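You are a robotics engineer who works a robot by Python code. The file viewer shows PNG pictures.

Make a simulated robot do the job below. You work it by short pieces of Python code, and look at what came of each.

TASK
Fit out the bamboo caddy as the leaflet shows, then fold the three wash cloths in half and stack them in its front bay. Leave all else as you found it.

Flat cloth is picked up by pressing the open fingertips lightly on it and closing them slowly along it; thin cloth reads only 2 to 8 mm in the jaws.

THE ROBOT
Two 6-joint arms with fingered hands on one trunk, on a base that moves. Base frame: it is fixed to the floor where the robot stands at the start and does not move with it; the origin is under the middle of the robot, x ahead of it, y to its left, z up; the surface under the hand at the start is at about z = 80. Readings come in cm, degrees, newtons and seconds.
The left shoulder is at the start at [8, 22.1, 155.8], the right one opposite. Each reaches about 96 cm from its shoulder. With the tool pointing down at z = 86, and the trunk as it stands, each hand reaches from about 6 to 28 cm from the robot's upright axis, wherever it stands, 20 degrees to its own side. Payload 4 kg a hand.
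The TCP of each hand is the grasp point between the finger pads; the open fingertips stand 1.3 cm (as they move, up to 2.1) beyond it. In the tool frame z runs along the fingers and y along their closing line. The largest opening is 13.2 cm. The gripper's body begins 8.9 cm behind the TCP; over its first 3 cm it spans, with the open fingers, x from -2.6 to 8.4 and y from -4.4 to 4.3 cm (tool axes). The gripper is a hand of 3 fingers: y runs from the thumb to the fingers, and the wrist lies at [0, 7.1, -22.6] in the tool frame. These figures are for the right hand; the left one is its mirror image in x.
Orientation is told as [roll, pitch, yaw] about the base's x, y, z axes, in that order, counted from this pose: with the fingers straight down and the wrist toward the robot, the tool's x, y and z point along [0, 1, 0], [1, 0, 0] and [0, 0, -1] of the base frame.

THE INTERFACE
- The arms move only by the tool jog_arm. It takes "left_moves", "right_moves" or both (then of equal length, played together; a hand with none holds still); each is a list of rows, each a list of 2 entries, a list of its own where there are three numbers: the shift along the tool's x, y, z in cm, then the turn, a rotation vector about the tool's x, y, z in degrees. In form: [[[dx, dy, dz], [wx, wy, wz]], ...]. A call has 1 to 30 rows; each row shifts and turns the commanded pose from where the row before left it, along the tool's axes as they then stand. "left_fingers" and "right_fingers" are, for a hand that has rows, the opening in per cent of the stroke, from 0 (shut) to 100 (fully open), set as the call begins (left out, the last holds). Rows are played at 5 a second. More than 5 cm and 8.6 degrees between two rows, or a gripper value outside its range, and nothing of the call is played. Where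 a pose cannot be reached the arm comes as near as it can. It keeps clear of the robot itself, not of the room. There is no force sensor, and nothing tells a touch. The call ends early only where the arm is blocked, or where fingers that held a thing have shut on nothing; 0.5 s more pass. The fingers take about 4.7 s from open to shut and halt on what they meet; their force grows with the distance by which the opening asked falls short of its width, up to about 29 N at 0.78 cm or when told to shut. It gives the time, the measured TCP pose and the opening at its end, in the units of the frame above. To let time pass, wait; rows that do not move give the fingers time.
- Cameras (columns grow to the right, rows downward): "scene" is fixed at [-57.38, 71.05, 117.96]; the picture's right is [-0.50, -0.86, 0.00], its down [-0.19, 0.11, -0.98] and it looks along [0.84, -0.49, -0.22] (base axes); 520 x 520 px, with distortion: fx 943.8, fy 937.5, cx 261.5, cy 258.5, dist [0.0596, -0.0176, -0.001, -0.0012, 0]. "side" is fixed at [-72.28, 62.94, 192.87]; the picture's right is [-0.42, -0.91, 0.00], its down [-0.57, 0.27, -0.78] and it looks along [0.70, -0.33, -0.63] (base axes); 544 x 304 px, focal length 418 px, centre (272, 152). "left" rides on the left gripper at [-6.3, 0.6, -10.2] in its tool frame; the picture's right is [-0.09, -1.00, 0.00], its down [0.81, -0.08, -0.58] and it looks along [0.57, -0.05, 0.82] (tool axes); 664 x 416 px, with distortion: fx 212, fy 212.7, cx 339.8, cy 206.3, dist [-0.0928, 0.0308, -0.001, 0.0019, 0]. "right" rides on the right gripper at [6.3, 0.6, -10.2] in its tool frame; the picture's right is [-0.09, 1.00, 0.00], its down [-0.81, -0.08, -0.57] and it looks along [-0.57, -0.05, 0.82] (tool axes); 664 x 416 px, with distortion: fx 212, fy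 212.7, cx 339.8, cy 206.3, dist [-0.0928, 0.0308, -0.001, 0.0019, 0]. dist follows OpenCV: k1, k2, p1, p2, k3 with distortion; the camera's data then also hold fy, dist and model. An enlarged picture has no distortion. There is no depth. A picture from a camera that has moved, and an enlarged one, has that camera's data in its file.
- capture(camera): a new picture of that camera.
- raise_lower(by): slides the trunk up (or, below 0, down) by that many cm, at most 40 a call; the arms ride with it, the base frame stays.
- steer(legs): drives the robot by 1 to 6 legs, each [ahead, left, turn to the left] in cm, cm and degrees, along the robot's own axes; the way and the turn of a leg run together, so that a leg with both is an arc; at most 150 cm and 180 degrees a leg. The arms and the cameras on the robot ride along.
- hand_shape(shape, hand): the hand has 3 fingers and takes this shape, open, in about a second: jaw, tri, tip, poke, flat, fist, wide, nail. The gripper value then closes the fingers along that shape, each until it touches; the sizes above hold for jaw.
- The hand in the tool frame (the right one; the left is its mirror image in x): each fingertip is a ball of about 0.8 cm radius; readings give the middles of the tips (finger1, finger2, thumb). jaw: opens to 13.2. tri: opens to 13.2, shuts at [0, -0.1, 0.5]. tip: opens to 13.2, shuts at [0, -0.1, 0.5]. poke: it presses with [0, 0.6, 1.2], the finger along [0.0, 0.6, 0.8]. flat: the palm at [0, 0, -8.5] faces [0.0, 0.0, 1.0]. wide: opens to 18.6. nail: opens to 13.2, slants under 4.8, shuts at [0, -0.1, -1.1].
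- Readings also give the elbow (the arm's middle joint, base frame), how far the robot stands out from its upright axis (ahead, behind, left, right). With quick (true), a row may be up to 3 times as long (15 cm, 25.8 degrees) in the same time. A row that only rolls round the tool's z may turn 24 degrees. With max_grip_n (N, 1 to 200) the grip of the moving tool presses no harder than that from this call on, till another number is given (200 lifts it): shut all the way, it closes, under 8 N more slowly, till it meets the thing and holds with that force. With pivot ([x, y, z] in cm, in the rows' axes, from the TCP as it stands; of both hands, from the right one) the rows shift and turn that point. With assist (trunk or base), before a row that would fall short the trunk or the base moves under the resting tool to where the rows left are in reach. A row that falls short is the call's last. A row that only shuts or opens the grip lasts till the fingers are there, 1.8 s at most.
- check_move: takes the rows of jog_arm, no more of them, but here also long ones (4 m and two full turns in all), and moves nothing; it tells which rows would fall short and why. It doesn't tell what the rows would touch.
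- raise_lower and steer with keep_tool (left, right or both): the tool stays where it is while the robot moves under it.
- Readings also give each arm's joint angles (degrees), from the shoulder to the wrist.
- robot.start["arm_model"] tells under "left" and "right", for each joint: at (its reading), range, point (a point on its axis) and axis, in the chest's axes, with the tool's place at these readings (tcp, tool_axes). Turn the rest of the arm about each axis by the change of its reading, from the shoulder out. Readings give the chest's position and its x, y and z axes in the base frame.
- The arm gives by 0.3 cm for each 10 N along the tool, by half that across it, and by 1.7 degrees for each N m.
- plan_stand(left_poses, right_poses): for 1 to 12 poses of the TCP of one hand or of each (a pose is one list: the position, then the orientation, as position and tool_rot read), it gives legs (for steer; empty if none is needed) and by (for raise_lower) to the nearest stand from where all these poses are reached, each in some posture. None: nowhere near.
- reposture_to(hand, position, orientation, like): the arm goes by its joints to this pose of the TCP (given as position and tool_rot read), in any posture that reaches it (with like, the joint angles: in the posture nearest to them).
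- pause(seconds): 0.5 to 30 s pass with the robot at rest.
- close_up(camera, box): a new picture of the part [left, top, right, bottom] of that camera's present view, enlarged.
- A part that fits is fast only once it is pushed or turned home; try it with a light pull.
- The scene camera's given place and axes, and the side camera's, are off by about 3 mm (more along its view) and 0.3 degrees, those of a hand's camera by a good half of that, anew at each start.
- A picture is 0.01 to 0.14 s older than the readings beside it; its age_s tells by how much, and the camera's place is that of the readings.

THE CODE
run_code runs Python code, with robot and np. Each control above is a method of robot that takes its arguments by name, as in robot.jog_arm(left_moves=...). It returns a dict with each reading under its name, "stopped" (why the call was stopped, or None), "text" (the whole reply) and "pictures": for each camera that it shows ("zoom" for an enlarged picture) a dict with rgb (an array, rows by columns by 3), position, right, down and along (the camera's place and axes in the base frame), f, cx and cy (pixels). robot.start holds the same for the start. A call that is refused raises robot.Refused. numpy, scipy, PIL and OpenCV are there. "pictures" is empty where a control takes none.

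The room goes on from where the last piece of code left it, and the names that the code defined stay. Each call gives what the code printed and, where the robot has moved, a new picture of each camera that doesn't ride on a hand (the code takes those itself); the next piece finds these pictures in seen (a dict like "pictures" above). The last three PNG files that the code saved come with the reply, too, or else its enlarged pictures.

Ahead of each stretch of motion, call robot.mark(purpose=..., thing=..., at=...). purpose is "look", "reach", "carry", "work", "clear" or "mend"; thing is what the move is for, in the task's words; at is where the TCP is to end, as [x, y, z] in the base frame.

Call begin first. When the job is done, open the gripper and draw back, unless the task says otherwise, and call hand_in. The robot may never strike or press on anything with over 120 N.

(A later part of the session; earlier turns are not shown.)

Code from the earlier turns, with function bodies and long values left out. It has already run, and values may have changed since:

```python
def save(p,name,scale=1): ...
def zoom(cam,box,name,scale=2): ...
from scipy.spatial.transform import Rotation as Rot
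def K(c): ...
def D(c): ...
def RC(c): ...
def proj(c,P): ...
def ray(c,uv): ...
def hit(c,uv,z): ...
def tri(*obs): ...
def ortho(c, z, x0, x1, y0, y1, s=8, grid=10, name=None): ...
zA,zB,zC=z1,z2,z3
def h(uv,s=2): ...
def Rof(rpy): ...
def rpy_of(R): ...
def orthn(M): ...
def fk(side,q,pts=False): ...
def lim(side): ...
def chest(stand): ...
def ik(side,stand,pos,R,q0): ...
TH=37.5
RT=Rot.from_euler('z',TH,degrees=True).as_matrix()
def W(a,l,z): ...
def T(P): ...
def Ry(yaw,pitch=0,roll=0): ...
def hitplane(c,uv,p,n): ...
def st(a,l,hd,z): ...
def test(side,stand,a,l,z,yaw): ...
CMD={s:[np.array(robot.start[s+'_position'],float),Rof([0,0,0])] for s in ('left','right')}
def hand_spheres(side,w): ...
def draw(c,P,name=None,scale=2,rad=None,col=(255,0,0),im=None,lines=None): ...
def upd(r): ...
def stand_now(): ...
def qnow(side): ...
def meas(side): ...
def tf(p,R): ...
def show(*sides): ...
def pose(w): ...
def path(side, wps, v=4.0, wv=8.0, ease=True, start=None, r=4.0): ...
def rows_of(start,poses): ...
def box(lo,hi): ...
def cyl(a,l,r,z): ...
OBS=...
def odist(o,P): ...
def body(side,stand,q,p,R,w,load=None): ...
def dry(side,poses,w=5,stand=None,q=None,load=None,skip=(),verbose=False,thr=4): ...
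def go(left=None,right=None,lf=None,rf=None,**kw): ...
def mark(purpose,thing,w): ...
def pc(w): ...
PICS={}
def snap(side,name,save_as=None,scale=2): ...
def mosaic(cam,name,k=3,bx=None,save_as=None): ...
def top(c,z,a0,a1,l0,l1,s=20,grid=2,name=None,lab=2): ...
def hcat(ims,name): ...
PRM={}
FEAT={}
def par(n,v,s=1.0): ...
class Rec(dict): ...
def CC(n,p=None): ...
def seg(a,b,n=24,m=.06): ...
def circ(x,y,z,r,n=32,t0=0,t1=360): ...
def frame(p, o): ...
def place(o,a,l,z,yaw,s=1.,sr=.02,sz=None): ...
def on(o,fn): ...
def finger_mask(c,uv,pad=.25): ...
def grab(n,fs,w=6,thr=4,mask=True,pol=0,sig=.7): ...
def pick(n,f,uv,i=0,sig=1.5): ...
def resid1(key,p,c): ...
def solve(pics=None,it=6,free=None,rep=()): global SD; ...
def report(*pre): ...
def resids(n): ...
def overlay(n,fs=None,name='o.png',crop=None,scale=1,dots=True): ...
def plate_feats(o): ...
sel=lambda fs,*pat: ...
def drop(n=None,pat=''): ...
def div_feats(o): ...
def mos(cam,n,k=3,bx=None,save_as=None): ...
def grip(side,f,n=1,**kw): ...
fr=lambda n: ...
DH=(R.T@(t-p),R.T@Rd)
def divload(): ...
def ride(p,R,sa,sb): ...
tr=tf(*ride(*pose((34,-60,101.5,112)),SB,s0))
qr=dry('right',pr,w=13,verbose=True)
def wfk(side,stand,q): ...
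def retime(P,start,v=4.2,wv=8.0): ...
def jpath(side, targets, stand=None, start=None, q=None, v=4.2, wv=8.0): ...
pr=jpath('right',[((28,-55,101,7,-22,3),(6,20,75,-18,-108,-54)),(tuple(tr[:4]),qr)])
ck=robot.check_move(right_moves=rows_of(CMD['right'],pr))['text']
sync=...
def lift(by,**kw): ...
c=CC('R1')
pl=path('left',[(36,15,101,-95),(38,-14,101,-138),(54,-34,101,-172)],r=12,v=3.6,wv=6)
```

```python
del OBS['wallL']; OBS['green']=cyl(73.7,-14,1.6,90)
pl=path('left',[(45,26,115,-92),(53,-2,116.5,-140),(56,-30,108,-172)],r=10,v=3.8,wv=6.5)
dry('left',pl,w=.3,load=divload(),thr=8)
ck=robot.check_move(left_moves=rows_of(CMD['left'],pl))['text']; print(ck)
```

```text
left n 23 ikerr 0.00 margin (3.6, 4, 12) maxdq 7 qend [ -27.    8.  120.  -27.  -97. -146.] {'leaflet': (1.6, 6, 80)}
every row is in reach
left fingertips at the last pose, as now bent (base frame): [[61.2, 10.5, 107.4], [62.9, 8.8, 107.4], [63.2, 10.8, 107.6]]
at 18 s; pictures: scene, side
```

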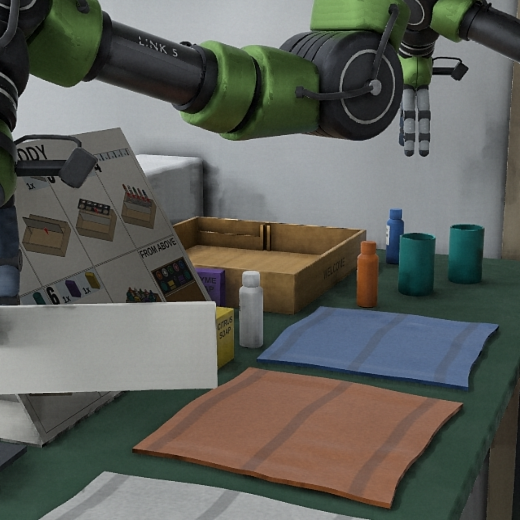

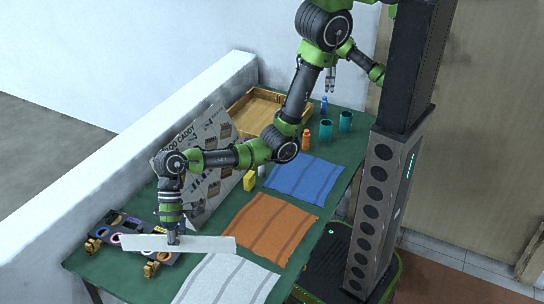

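```python
pl=path('left',[(42,31,116,-88),(52,-2,117,-140),(55,-30,107,-172)],r=10,v=3.8,wv=6.5)
dry('left',pl,w=.3,load=divload(),thr=8)
ck=robot.check_move(left_moves=rows_of(CMD['left'],pl))['text']; print(ck)
P_=[min((odist(OBS['leaflet'],T(divload()[:,:3]@R.T+p))).min(),99) for p,R in pl]; print(min(P_))
if 'every row' in ck and min(P_)>3:
    go(left=pl); show()
    c=mos('left','L6',3,(60,0,620,340),'m1.png')
```

```text
left n 24 ikerr 0.00 margin (2.4, 4, 12) maxdq 7 qend [ -28.    6.  121.  -28.  -96. -144.] {'leaflet': (3.0, 15, 80)}
every row is in reach
left fingertips at the last pose, as now bent (base frame): [[60.5, 9.9, 106.4], [62.2, 8.3, 106.4], [62.4, 10.2, 106.6]]
3.310605486959042
left meas [  54.96  -29.96  106.87 -172.      0.     -0.1 ] cmd [  55.  -30.  107. -172.    0.    0.] w 0.26 q [ -28.2    5.2  121.6  -28.   -95.9 -144.5]
right meas [ 33.72 -60.5  101.58 111.7    0.    -0.1 ] cmd [ 33.78 -60.29 101.68 111.7    0.1   -0.1 ] w 13.18 q [  -3.4  -25.6  139.9  -34.4  -91.9 -126.5]
t 24.3 stopped None stand [  6.82 -28.38 149.02] -10.2
at 24 s; pictures: scene, side, m1.png
```

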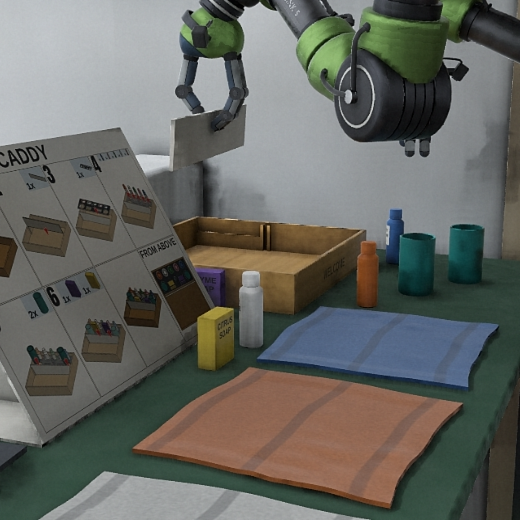

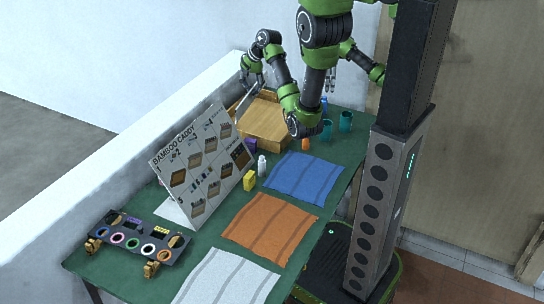

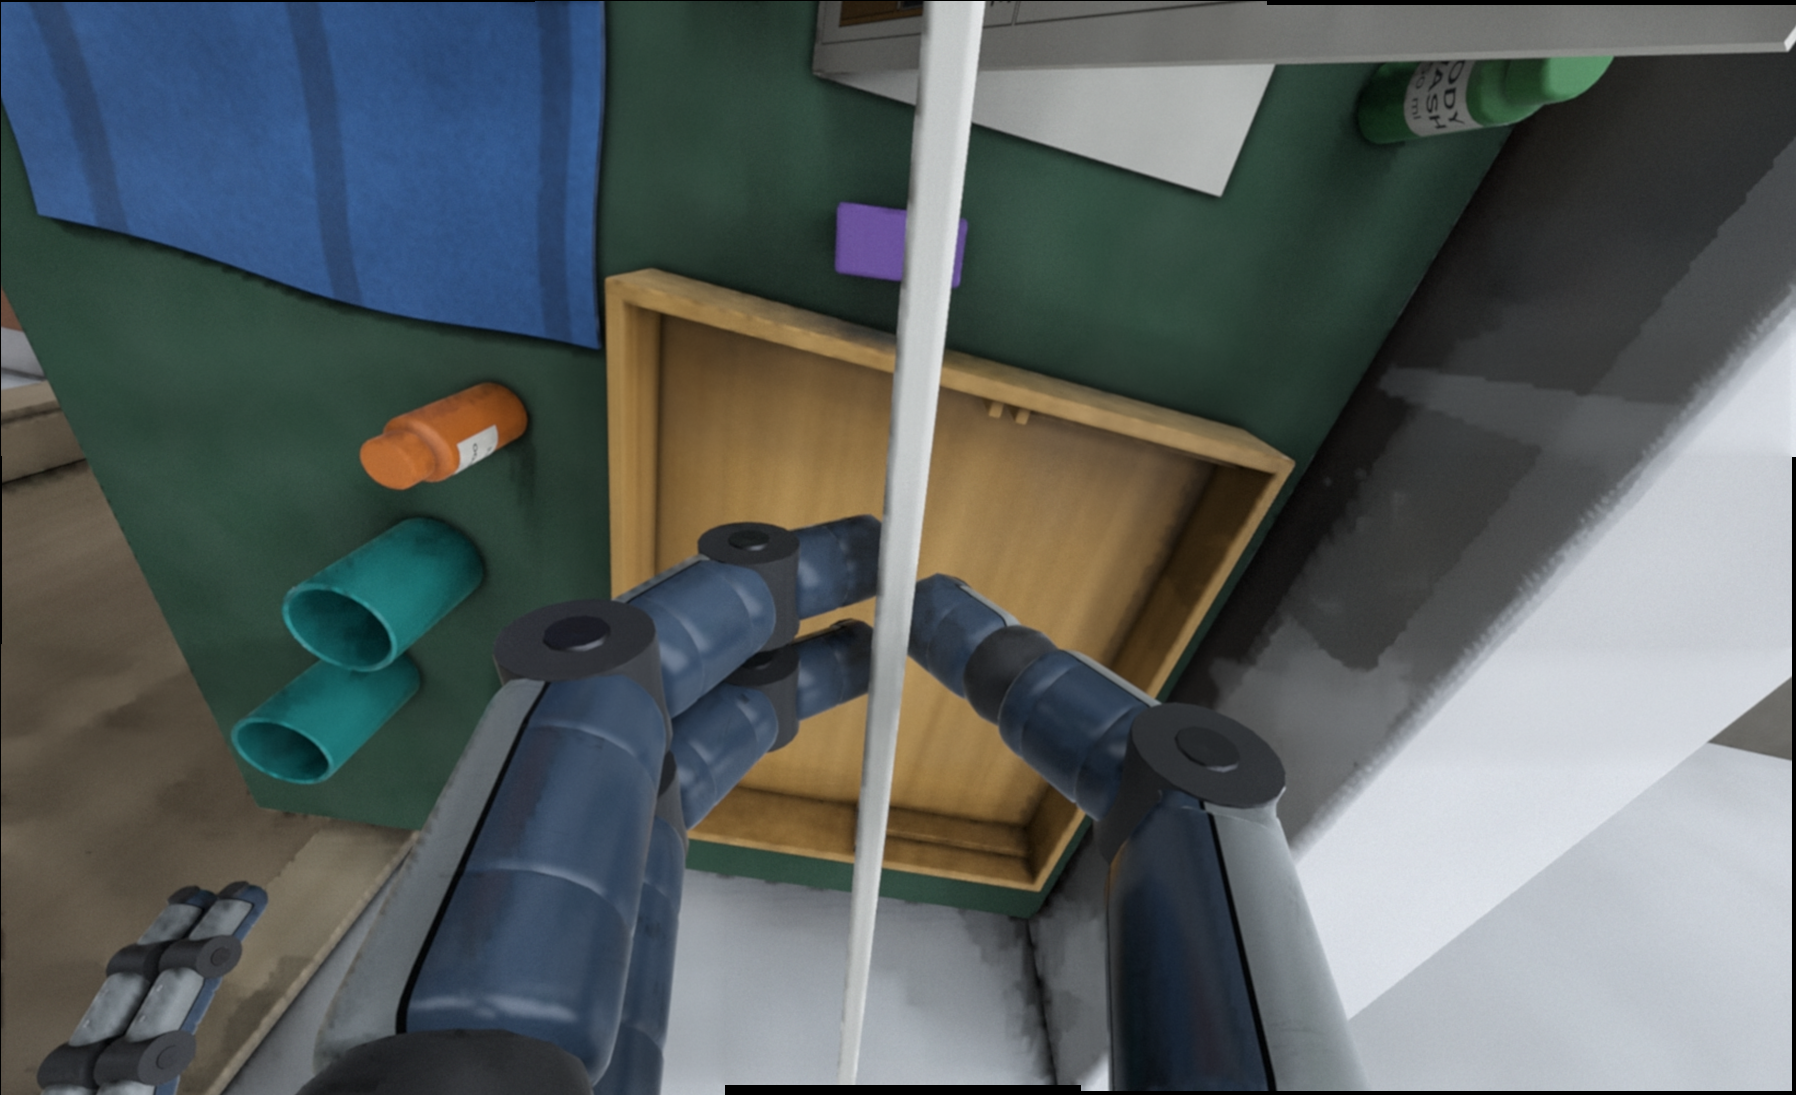

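```python
mos('scene','C2',6,(150,90,380,320)); mos('left','L6z',6,(230,70,480,170),'m1.png')
PICS['L6z']['grp']='L6'
def CC(n,p=None):
    p=PRM if p is None else p; c=PICS[n]; cam=c['cam']; d=np.array([p[f'{cam}.{i}'] for i in range(6)]); g=c.get('grp',n)
    if cam in CMD:
        if f'{g}.0' not in PRM:
            for i in range(6): par(f'{g}.{i}',0,.06 if i<3 else .1)
        d=d+np.array([p[f'{g}.{i}'] for i in range(6)])
    R=RC(c); R2=Rot.from_rotvec(d[3:],degrees=True).as_matrix()@R; o=dict(c)
    o.update(position=c['position']+R.T@d[:3],right=R2[0],down=R2[1],along=R2[2]); return o
for k,v in dict(W=35.4,D=32.3,t=.7,h=6.5,fl=.6,sy=1.8,gap=.9,rt=.4,rp=.6,rz=.5,lz=3.2,lp=.5).items(): par('C.'+k,v,.5)
place('c0',57.6,-46.2,86.5,0)
def caddy_feats(o):
    F={}
    for nm,tt,zz in (('o',0,0),('i',1,0),('b',0,1),('f',1,2)):
        hw=lambda p,tt=tt:p['C.W']/2-tt*p['C.t']; hd=lambda p,tt=tt:p['C.D']/2-tt*p['C.t']; z=lambda p,zz=zz:0 if zz==0 else (-p['C.h'] if zz==1 else -p['C.h']+p['C.fl'])
        for s,sn,sm in ((-1,'L','F'),(1,'R','B')):
            F[nm+sn]=lambda p,s=s,hw=hw,hd=hd,z=z: seg((s*hw(p),-hd(p),z(p)),(s*hw(p),hd(p),z(p)),48,.03)
            F[nm+sm]=lambda p,s=s,hw=hw,hd=hd,z=z: seg((-hw(p),s*hd(p),z(p)),(hw(p),s*hd(p),z(p)),48,.03)
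            for t,tn in ((-1,'F'),(1,'B')):
                F['c'+nm+tn+sn]=lambda p,s=s,t=t,hw=hw,hd=hd,z=z: np.array([[s*hw(p),t*hd(p),z(p)]])
    for s,sn in ((-1,'L'),(1,'R')):
        x0=lambda p,s=s:s*(p['C.W']/2-p['C.t']); x1=lambda p,s=s:s*(p['C.W']/2-p['C.t']-p['C.rp'])
        F['ledge'+sn]=lambda p,s=s: seg((s*(p['C.W']/2-p['C.t']-p['C.lp']),p['C.sy']+1,-p['C.lz']),(s*(p['C.W']/2-p['C.t']-p['C.lp']),p['C.D']/2-p['C.t'],-p['C.lz']))
        for t,tn in ((-1,'F'),(1,'B')):
            F['rib'+sn+tn]=lambda p,t=t,x0=x0,x1=x1: np.array([(x0(p),p['C.sy']+t*p['C.gap']/2,-p['C.rz']),(x1(p),p['C.sy']+t*p['C.gap']/2,-p['C.rz']),(x1(p),p['C.sy']+t*(p['C.gap']/2+p['C.rt']),-p['C.rz']),(x0(p),p['C.sy']+t*(p['C.gap']/2+p['C.rt']),-p['C.rz'])])
            F['cr'+sn+tn]=lambda p,t=t,x0=x0,x1=x1: np.array([((x0(p)+x1(p))/2,p['C.sy']+t*(p['C.gap']+p['C.rt'])/2,-p['C.rz'])])
            for u,un in ((0,'i'),(1,'o')):
                F['rv'+sn+tn+un]=lambda p,t=t,u=u,x1=x1: seg((x1(p),p['C.sy']+t*(p['C.gap']/2+u*p['C.rt']),-p['C.rz']),(x1(p),p['C.sy']+t*(p['C.gap']/2+u*p['C.rt']),-p['C.h']+p['C.fl']),12,.1)
    for k,fn in F.items(): FEAT[o+'_'+k]=on(o,fn)
    return [o+'_'+k for k in F]
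CF=caddy_feats('c0')
pick('R2','c0_coFR',(372,235),sig=3);pick('R2','c0_coBR',(248,877),sig=3);pick('R2','c0_coBL',(968,989),sig=3);pick('R2','c0_ciFR',(400,266),sig=3);pick('R2','c0_cbFR',(402,154),sig=3);pick('R2','c0_ciBR',(269,868),sig=3)
pick('R2','c0_crRF',(325,656),sig=2);pick('R2','c0_crRB',(321,678),sig=2);pick('R2','c0_crLF',(1113,806),sig=2);pick('R2','c0_crLB',(1096,824),sig=2);pick('R2','c0_cfBL',(923,876),sig=3)
pick('R1','c0_coFR',(795,509),sig=2);pick('R1','c0_coBR',(721,876),sig=2);pick('R1','c0_coBL',(1109,943),sig=2);pick('R1','c0_cbFR',(808,476),sig=2)
pick('L6','c0_coFL',(606,279),sig=2);pick('L6','c0_coBL',(1294,461),sig=2);pick('L6','c0_coBR',(1040,890),sig=2);pick('L6','c0_cbFL',(651,268),sig=2);pick('L6','c0_crLF',(996,409),sig=2);pick('L6','c0_crLB',(1022,416),sig=2)
pick('S0','c0_coFR',(1054,370),sig=2);pick('S0','c0_coBR',(816,306),sig=2);pick('S0','c0_coFL',(919,534),sig=2);pick('S0','c0_cbFL',(919,577),sig=2)
def rezoom(z,uv,n): # pixel of an earlier zoom -> pixel of mosaic n
    return proj(PICS[n],z['position']+100*ray(z,uv))
for f,uv in (('coFL',(636,588)),('cbFL',(634,779)),('coFR',(975,375)),('coBR',(172,312)),('crRB',(482,351)),('crRF',(514,353))): pick('C2','c0_'+f,rezoom(zC,h(uv),'C2'),sig=3)
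drop(None,'d1_')
solve(rep=('c0','C','left','right','scene','side'))
overlay('R2',CF,'o1.png'); overlay('L6z',CF,'o2.png'); overlay('C2',CF,'o3.png')
```

```text
c0 a=58.19(0.12) l=-46.32(0.11) z=86.02(0.17) yaw=-0.14(0.11) rx=0.00(0.02) ry=0.00(0.02)
C W=35.26(0.13) D=32.63(0.12) t=0.82(0.06) h=5.82(0.08) fl=0.52(0.19) sy=1.98(0.06) gap=0.90(0.36) rt=0.40(0.36) rp=0.72(0.14) rz=0.32(0.06) lz=3.20(0.00) lp=0.50(0.00)
left 0=0.02(0.08) 1=-0.01(0.10) 2=-0.11(0.11) 3=0.01(0.07) 4=-0.18(0.09) 5=0.12(0.09)
right 0=-0.01(0.14) 1=0.00(0.13) 2=0.01(0.14) 3=-0.07(0.13) 4=0.04(0.13) 5=-0.06(0.12)
scene 0=0.01(0.28) 1=0.21(0.27) 2=0.14(0.50) 3=0.31(0.10) 4=0.09(0.11) 5=0.09(0.19)
side 0=-0.23(0.26) 1=0.02(0.26) 2=0.07(0.25) 3=-0.01(0.09) 4=0.06(0.09) 5=-0.04(0.08)
at 24 s; pictures: o1.png, o2.png, o3.png
```

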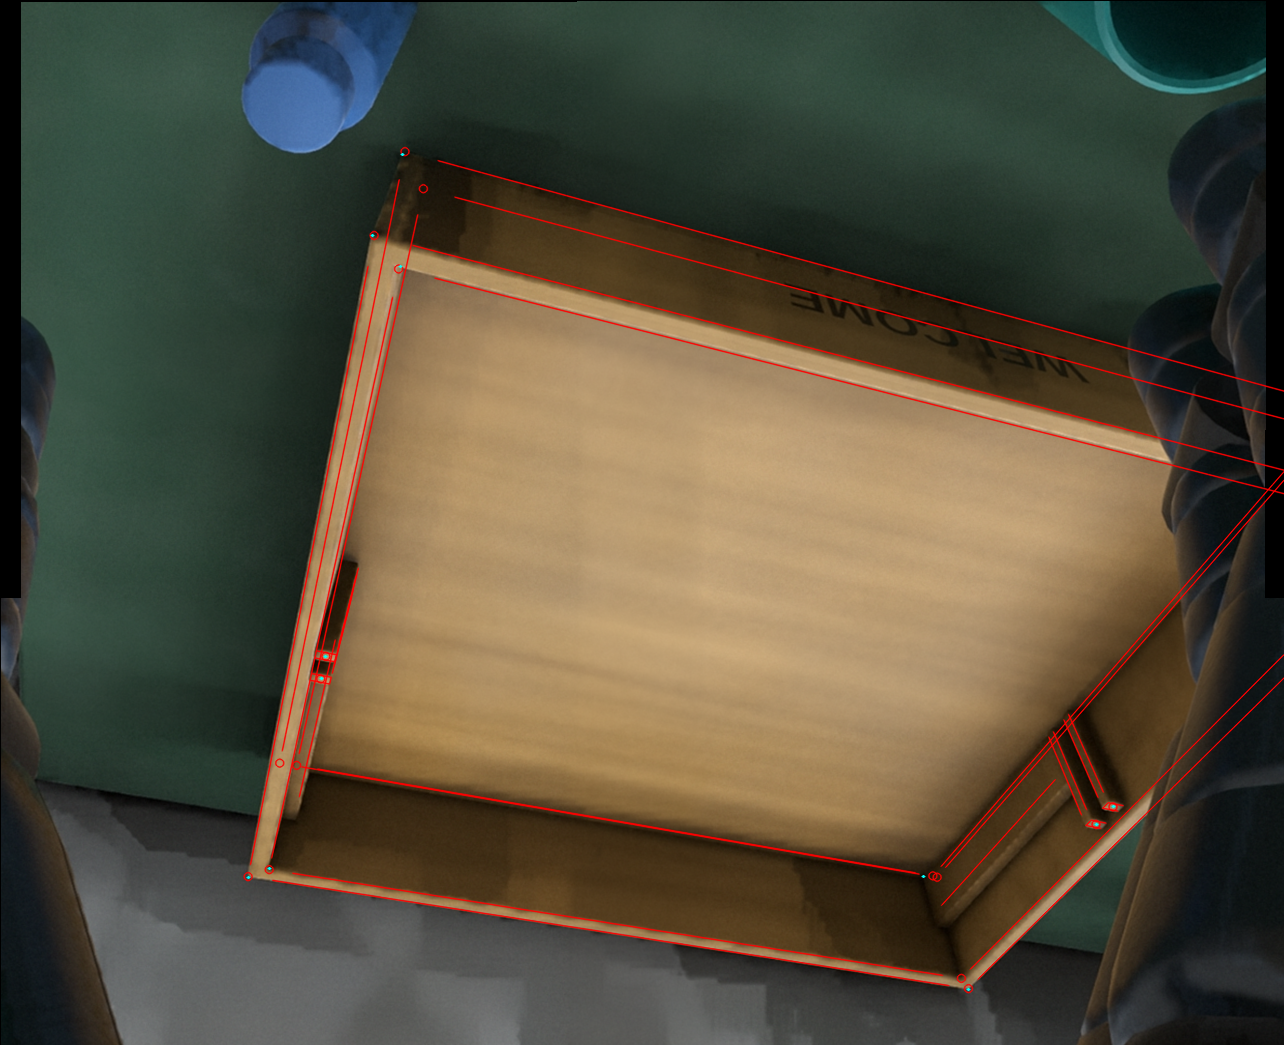

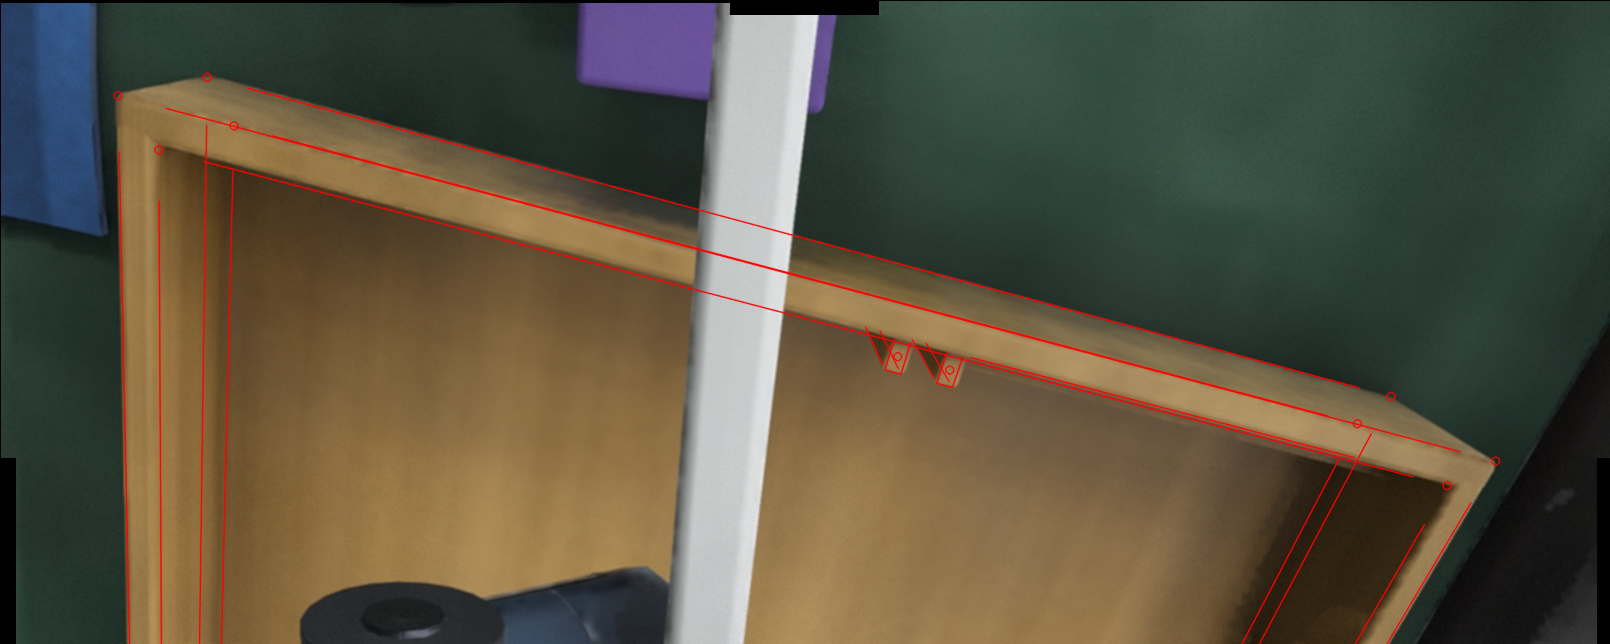

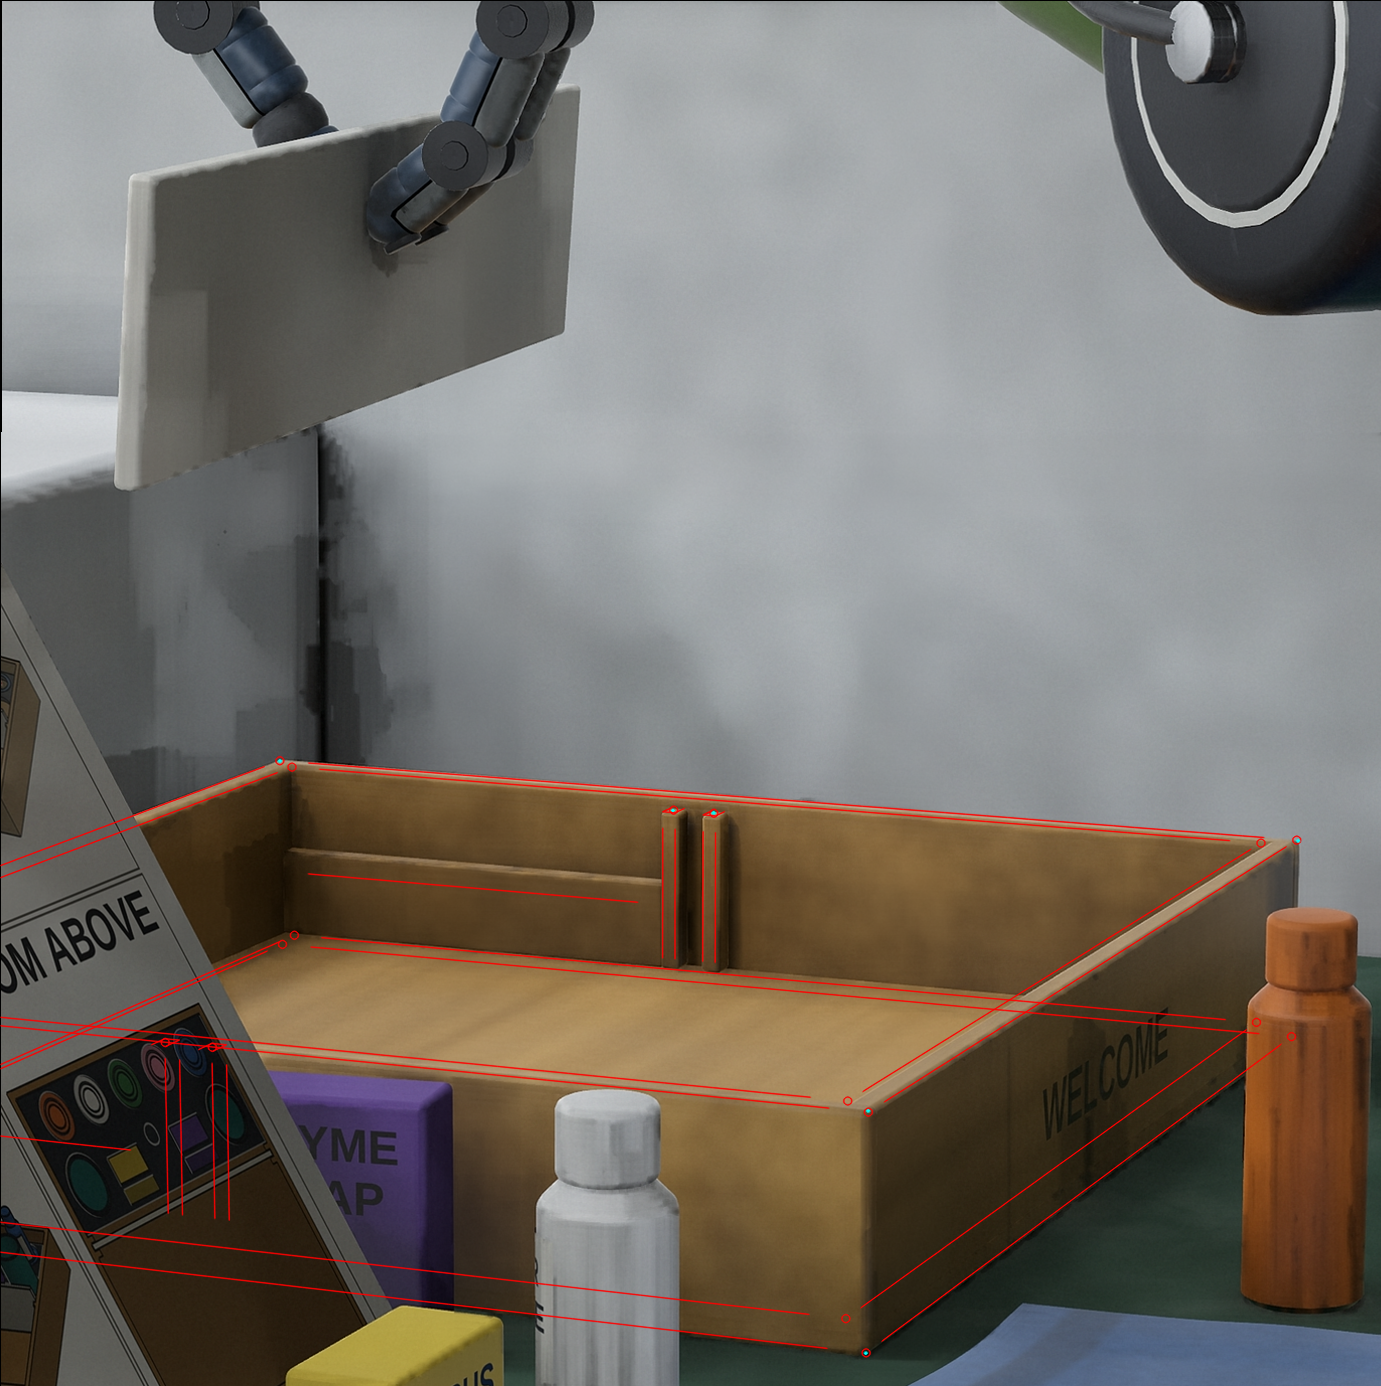

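```python
def place_from(o,t,R,s=.5,sr=3):
    e=Rot.from_matrix(RT.T@R).as_euler('xyz',degrees=True); a=T(t)
    place(o,a[0],a[1],a[2],e[2]+90,s=s,sr=sr); par(o+'.rx',e[0],sr); par(o+'.ry',e[1],sr)
p,R=meas('left'); place_from('d2',p+R@DH[0],R@DH[1]); DF2=div_feats('d2')
PRM['C.lz']=2.5
drop('R2','c0_cf')
for w in (5,3):
    grab('R2',['c0_oR','c0_oB','c0_oL','c0_iB','c0_iL','c0_oF','c0_iF','c0_bF'],w=w,thr=2,sig=1.5)
    grab('R1',['c0_oR','c0_oB','c0_oL','c0_iB','c0_iL','c0_oF','c0_bF'],w=w*.7,thr=2,sig=1.0)
    grab('L6',['c0_oF','c0_oB','c0_oR','c0_iB','c0_iR','c0_bL','c0_iL'],w=w*.7,thr=2,sig=1.0)
    grab('L6z',['c0_bL','c0_iL','c0_iB','c0_oB','c0_oF'],w=w,thr=1.5,sig=2)
    grab('C2',['c0_oR','c0_iR','c0_oF','c0_bF','c0_ledgeR','c0_fR'],w=w,thr=1.5,sig=2)
    grab('S0',['c0_oR','c0_oF','c0_bF'],w=w*.6,thr=2,sig=1)
    grab('L6',['d2_topf','d2_botb'],w=w,mask=False,sig=1)
    grab('C2',['d2_topb','d2_botf','d2_endRf','d2_endLb'],w=w*2.5,thr=1.5,sig=1.5)
    solve()
report('c0','C','d2','D','P','left','right','scene','side')
for n in ('R1','R2','L6','L6z','C2'): resids(n)
t,Rd=frame(PRM,'d2'); DH2=(R.T@(t-p),R.T@Rd); print('in hand',DH2[0],DH2[1].round(4),DH)
overlay('C2',None,'o3.png')
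```

```text
c0 a=58.23(0.10) l=-46.39(0.09) z=86.03(0.14) yaw=-0.19(0.09) rx=0.00(0.02) ry=0.00(0.02)
C W=35.37(0.10) D=32.73(0.10) t=0.75(0.01) h=5.90(0.04) fl=0.57(0.05) sy=1.99(0.05) gap=0.90(0.36) rt=0.40(0.36) rp=0.92(0.08) rz=0.35(0.05) lz=2.53(0.11) lp=0.35(0.49)
d2 a=54.75(0.09) l=-30.11(0.24) z=108.34(0.14) yaw=8.08(0.10) rx=4.81(0.19) ry=0.20(0.11)
D L=33.70(0.07) t=0.52(0.01) h=6.61(0.03)
P L=33.67(0.07) W=12.47(0.03) ry=3.60(0.01) sp=6.19(0.01) ro=2.25(0.01) ri=1.61(0.00) cx=12.95(0.03) cy=-2.62(0.02) cr=2.84(0.01) sx=5.70(0.01) sy=-2.61(0.01) sw=5.43(0.02) sd=2.65(0.01) ly=-4.99(0.01) lw=5.43(0.01) ld=1.43(0.01) ky=-1.16(0.02) kr=1.00(0.01) kh=2.83(0.03)
left 0=0.07(0.08) 1=-0.03(0.09) 2=-0.11(0.11) 3=0.04(0.06) 4=-0.16(0.08) 5=0.13(0.08)
right 0=0.02(0.12) 1=-0.05(0.12) 2=-0.04(0.12) 3=-0.02(0.10) 4=0.13(0.10) 5=-0.10(0.10)
scene 0=0.14(0.23) 1=0.19(0.21) 2=-0.09(0.40) 3=0.32(0.07) 4=0.14(0.09) 5=0.08(0.10)
side 0=-0.24(0.26) 1=0.08(0.24) 2=0.06(0.21) 3=-0.02(0.08) 4=0.05(0.08) 5=-0.04(0.07)
R1 c0_coFR:2,-0.1/1.6 c0_coBR:2,-1.6/1.6 c0_coBL:2,0.5/0.5 c0_cbFR:2,-1.6/1.6 c0_oR:48,-0.3/0.3 c0_oB:48,0.0/0.0 c0_oL:29,0.2/0.2 c0_iB:48,-0.1/0.1 c0_iL:34,-0.1/0.1 c0_oF:36,-0.2/0.2 c0_bF:41,0.1/0.1
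R2 c0_coFR:2,-0.2/0.7 c0_coBR:2,-0.8/0.8 c0_coBL:2,-0.3/0.4 c0_ciFR:2,-3.4/3.4 c0_cbFR:2,-1.3/2.2 c0_ciBR:2,-0.5/2.4 c0_crRF:2,-0.2/0.2 c0_crRB:2,-0.5/0.7 c0_crLF:2,-0.3/0.6 c0_crLB:2,-0.7/0.7 c0_oR:48,-0.7/0.7 c0_oB:45,0.2/0.2 c0_iB:46,-1.0/1.1 c0_oF:11,-0.1/0.7 c0_iF:34,-0.3/0.3 c0_bF:35,0.6/0.6
L6 c0_coFL:2,-1.4/1.4 c0_coBL:2,1.5/1.5 c0_coBR:2,0.0/1.0 c0_cbFL:2,-0.4/0.5 c0_crLF:2,0.1/0.1 c0_crLB:2,0.0/0.0 c0_oF:22,-0.3/0.3 c0_oB:21,-0.1/0.1 c0_oR:29,-0.3/0.3 c0_iB:21,-0.1/0.5 c0_iR:30,0.6/0.7 c0_bL:45,0.1/0.1 c0_iL:45,0.1/0.1 d2_topf:40,-0.1/0.9 d2_botb:47,0.0/0.1
L6z c0_bL:44,-0.3/0.4 c0_iL:46,-0.2/0.2 c0_oB:5,-0.4/0.4 c0_oF:17,0.2/0.2 c0_iB:4,1.8/1.8
C2 c0_coFL:2,-0.6/0.7 c0_cbFL:2,0.4/1.3 c0_coFR:2,-1.0/1.0 c0_coBR:2,-0.3/1.1 c0_crRB:2,0.3/0.9 c0_crRF:2,0.5/0.5 c0_oR:44,0.8/0.8 c0_iR:48,-1.0/1.0 c0_oF:46,1.1/1.3 c0_bF:44,-0.9/1.0 c0_ledgeR:24,-0.1/0.2 c0_fR:33,-0.2/0.5 d2_topb:41,-1.1/2.8 d2_botf:60,0.8/0.9 d2_endRf:16,0.2/0.7 d2_endLb:16,-0.5/1.0
in hand [ 0.12  0.22 -1.47] [[ 1.   -0.    0.  ]
 [-0.   -1.    0.08]
 [ 0.   -0.08 -1.  ]] (array([ 0.08,  0.27, -1.46]), array([[ 1. ,  0. ,  0. ],
       [ 0. , -1. ,  0.1],
       [ 0. , -0.1, -1. ]]))
at 24 s; pictures: o3.png
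```

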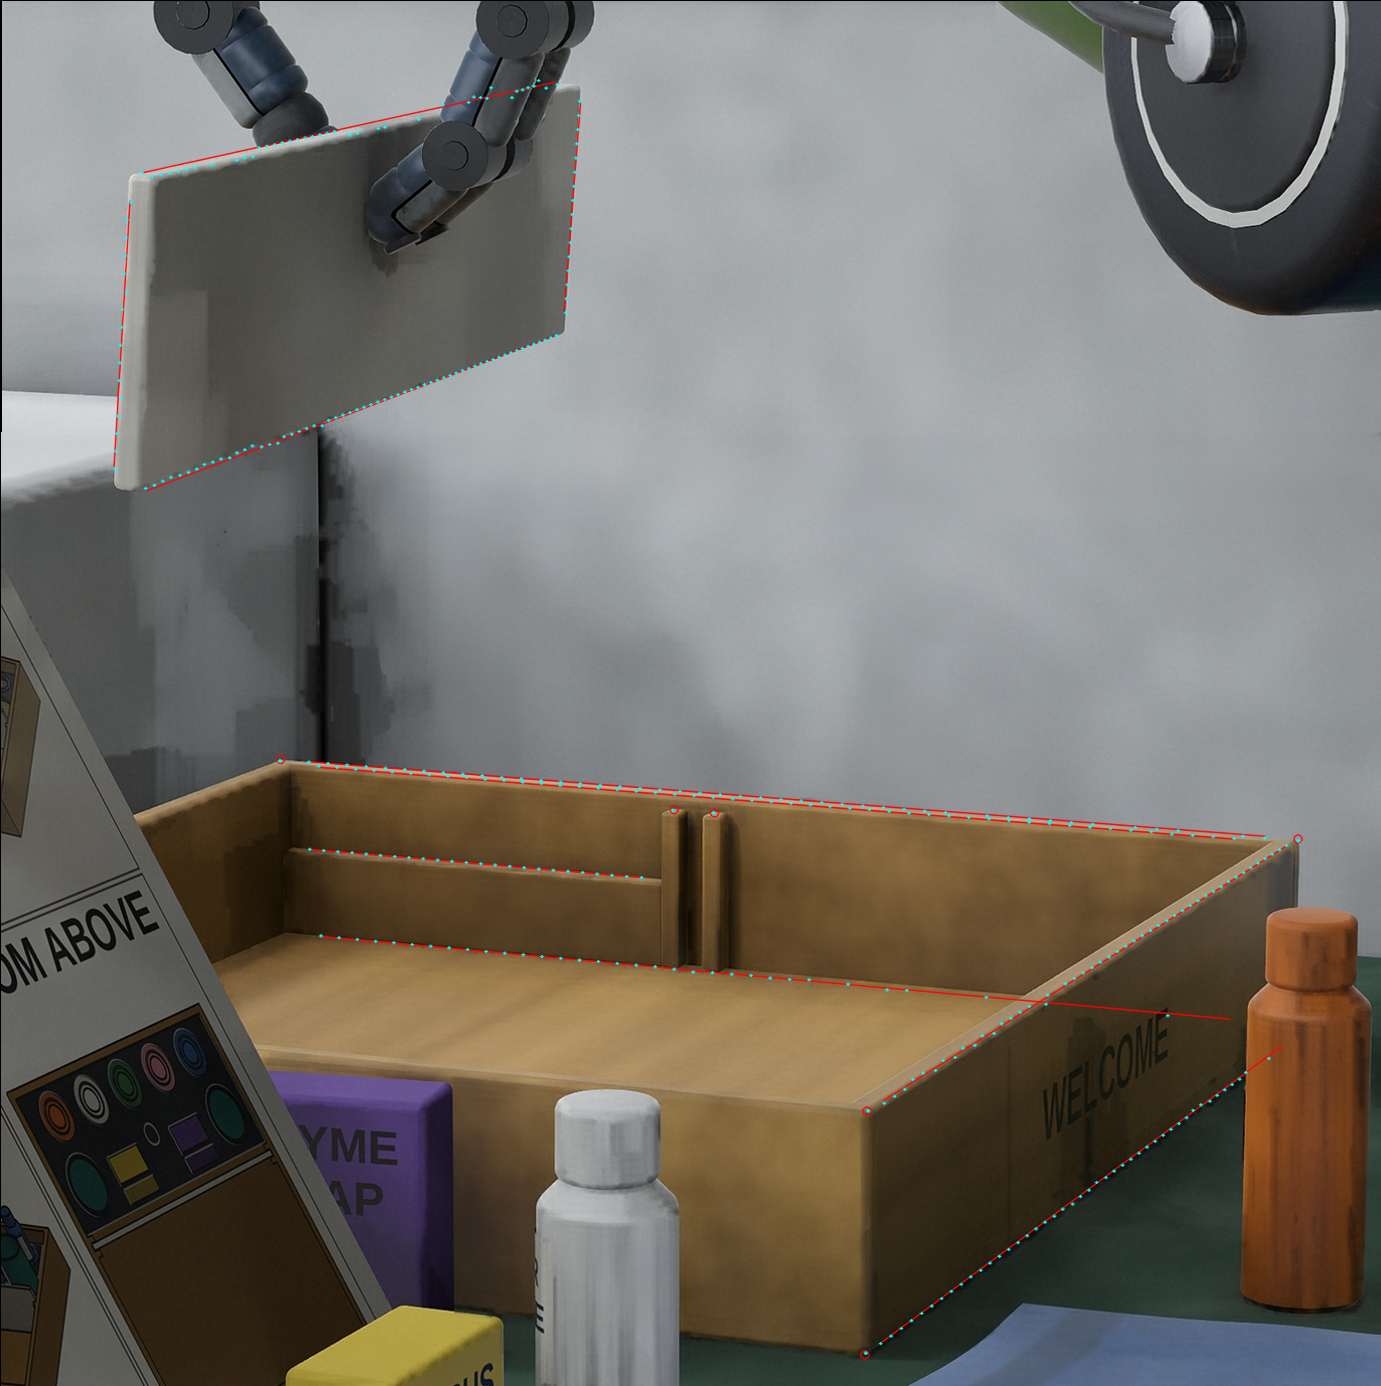

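```python
def obj_target(o,X,dyaw=0):
    t,R=frame(PRM,o); return t+R@np.array(X,float),R@Rot.from_euler('z',dyaw,degrees=True).as_matrix()
def tool_for(tR,H): 
    Rt=tR[1]@H[1].T; return tR[0]-Rt@H[0],Rt
def wp(pR,near=None):
    w=tf(*pR)
    if near is not None: w[3]+=360*np.round((near-w[3])/360)
    return w
DH=DH2
hv=wp(tool_for(obj_target('c0',(0,PRM['C.sy'],6.62+.6)),DH),-180); print(hv)
pl=path('left',[hv+[0,1,6,0,0,0],hv],r=5,v=3,wv=5)
dry('left',pl,w=.3,load=divload(),thr=5)
go(left=pl); show()
mos('right','R3',6,(240,215,480,335),'m1.png'); mos('scene','C3',6,(170,150,380,320),'m2.png'); mos('left','L7',3,(200,0,480,340),'m3.png'); mos('side','S3',6,(215,60,325,150));
```

```text
[  60.31  -46.27   91.77 -180.27   -4.81    0.1 ]
left n 11 ikerr 0.00 margin (19.9, 4, 0) maxdq 6 qend [ -36.   23.   71.  -26.  -70. -130.] {'leaflet': (1.5, 3, 32), 'cadL': (-0.1, 10, 32), 'cadR': (-0.3, 10, 80), 'purple': (4.9, 9, 32)}
left meas [ 60.27 -46.28  91.63 179.7   -4.8    0.  ] cmd [ 60.31 -46.27  91.77 179.73  -4.81   0.1 ] w 0.26 q [ -36.4   22.8   71.7  -26.3  -70.4 -130.1]
right meas [ 33.71 -60.56 101.56 111.7    0.    -0.2 ] cmd [ 33.78 -60.29 101.68 111.7    0.1   -0.1 ] w 13.18 q [  -3.5  -25.7  140.   -34.4  -91.9 -126.5]
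t 27.0 stopped None stand [  6.87 -28.46 149.02] -10.2
at 27 s; pictures: scene, side, m1.png, m2.png, m3.png
```

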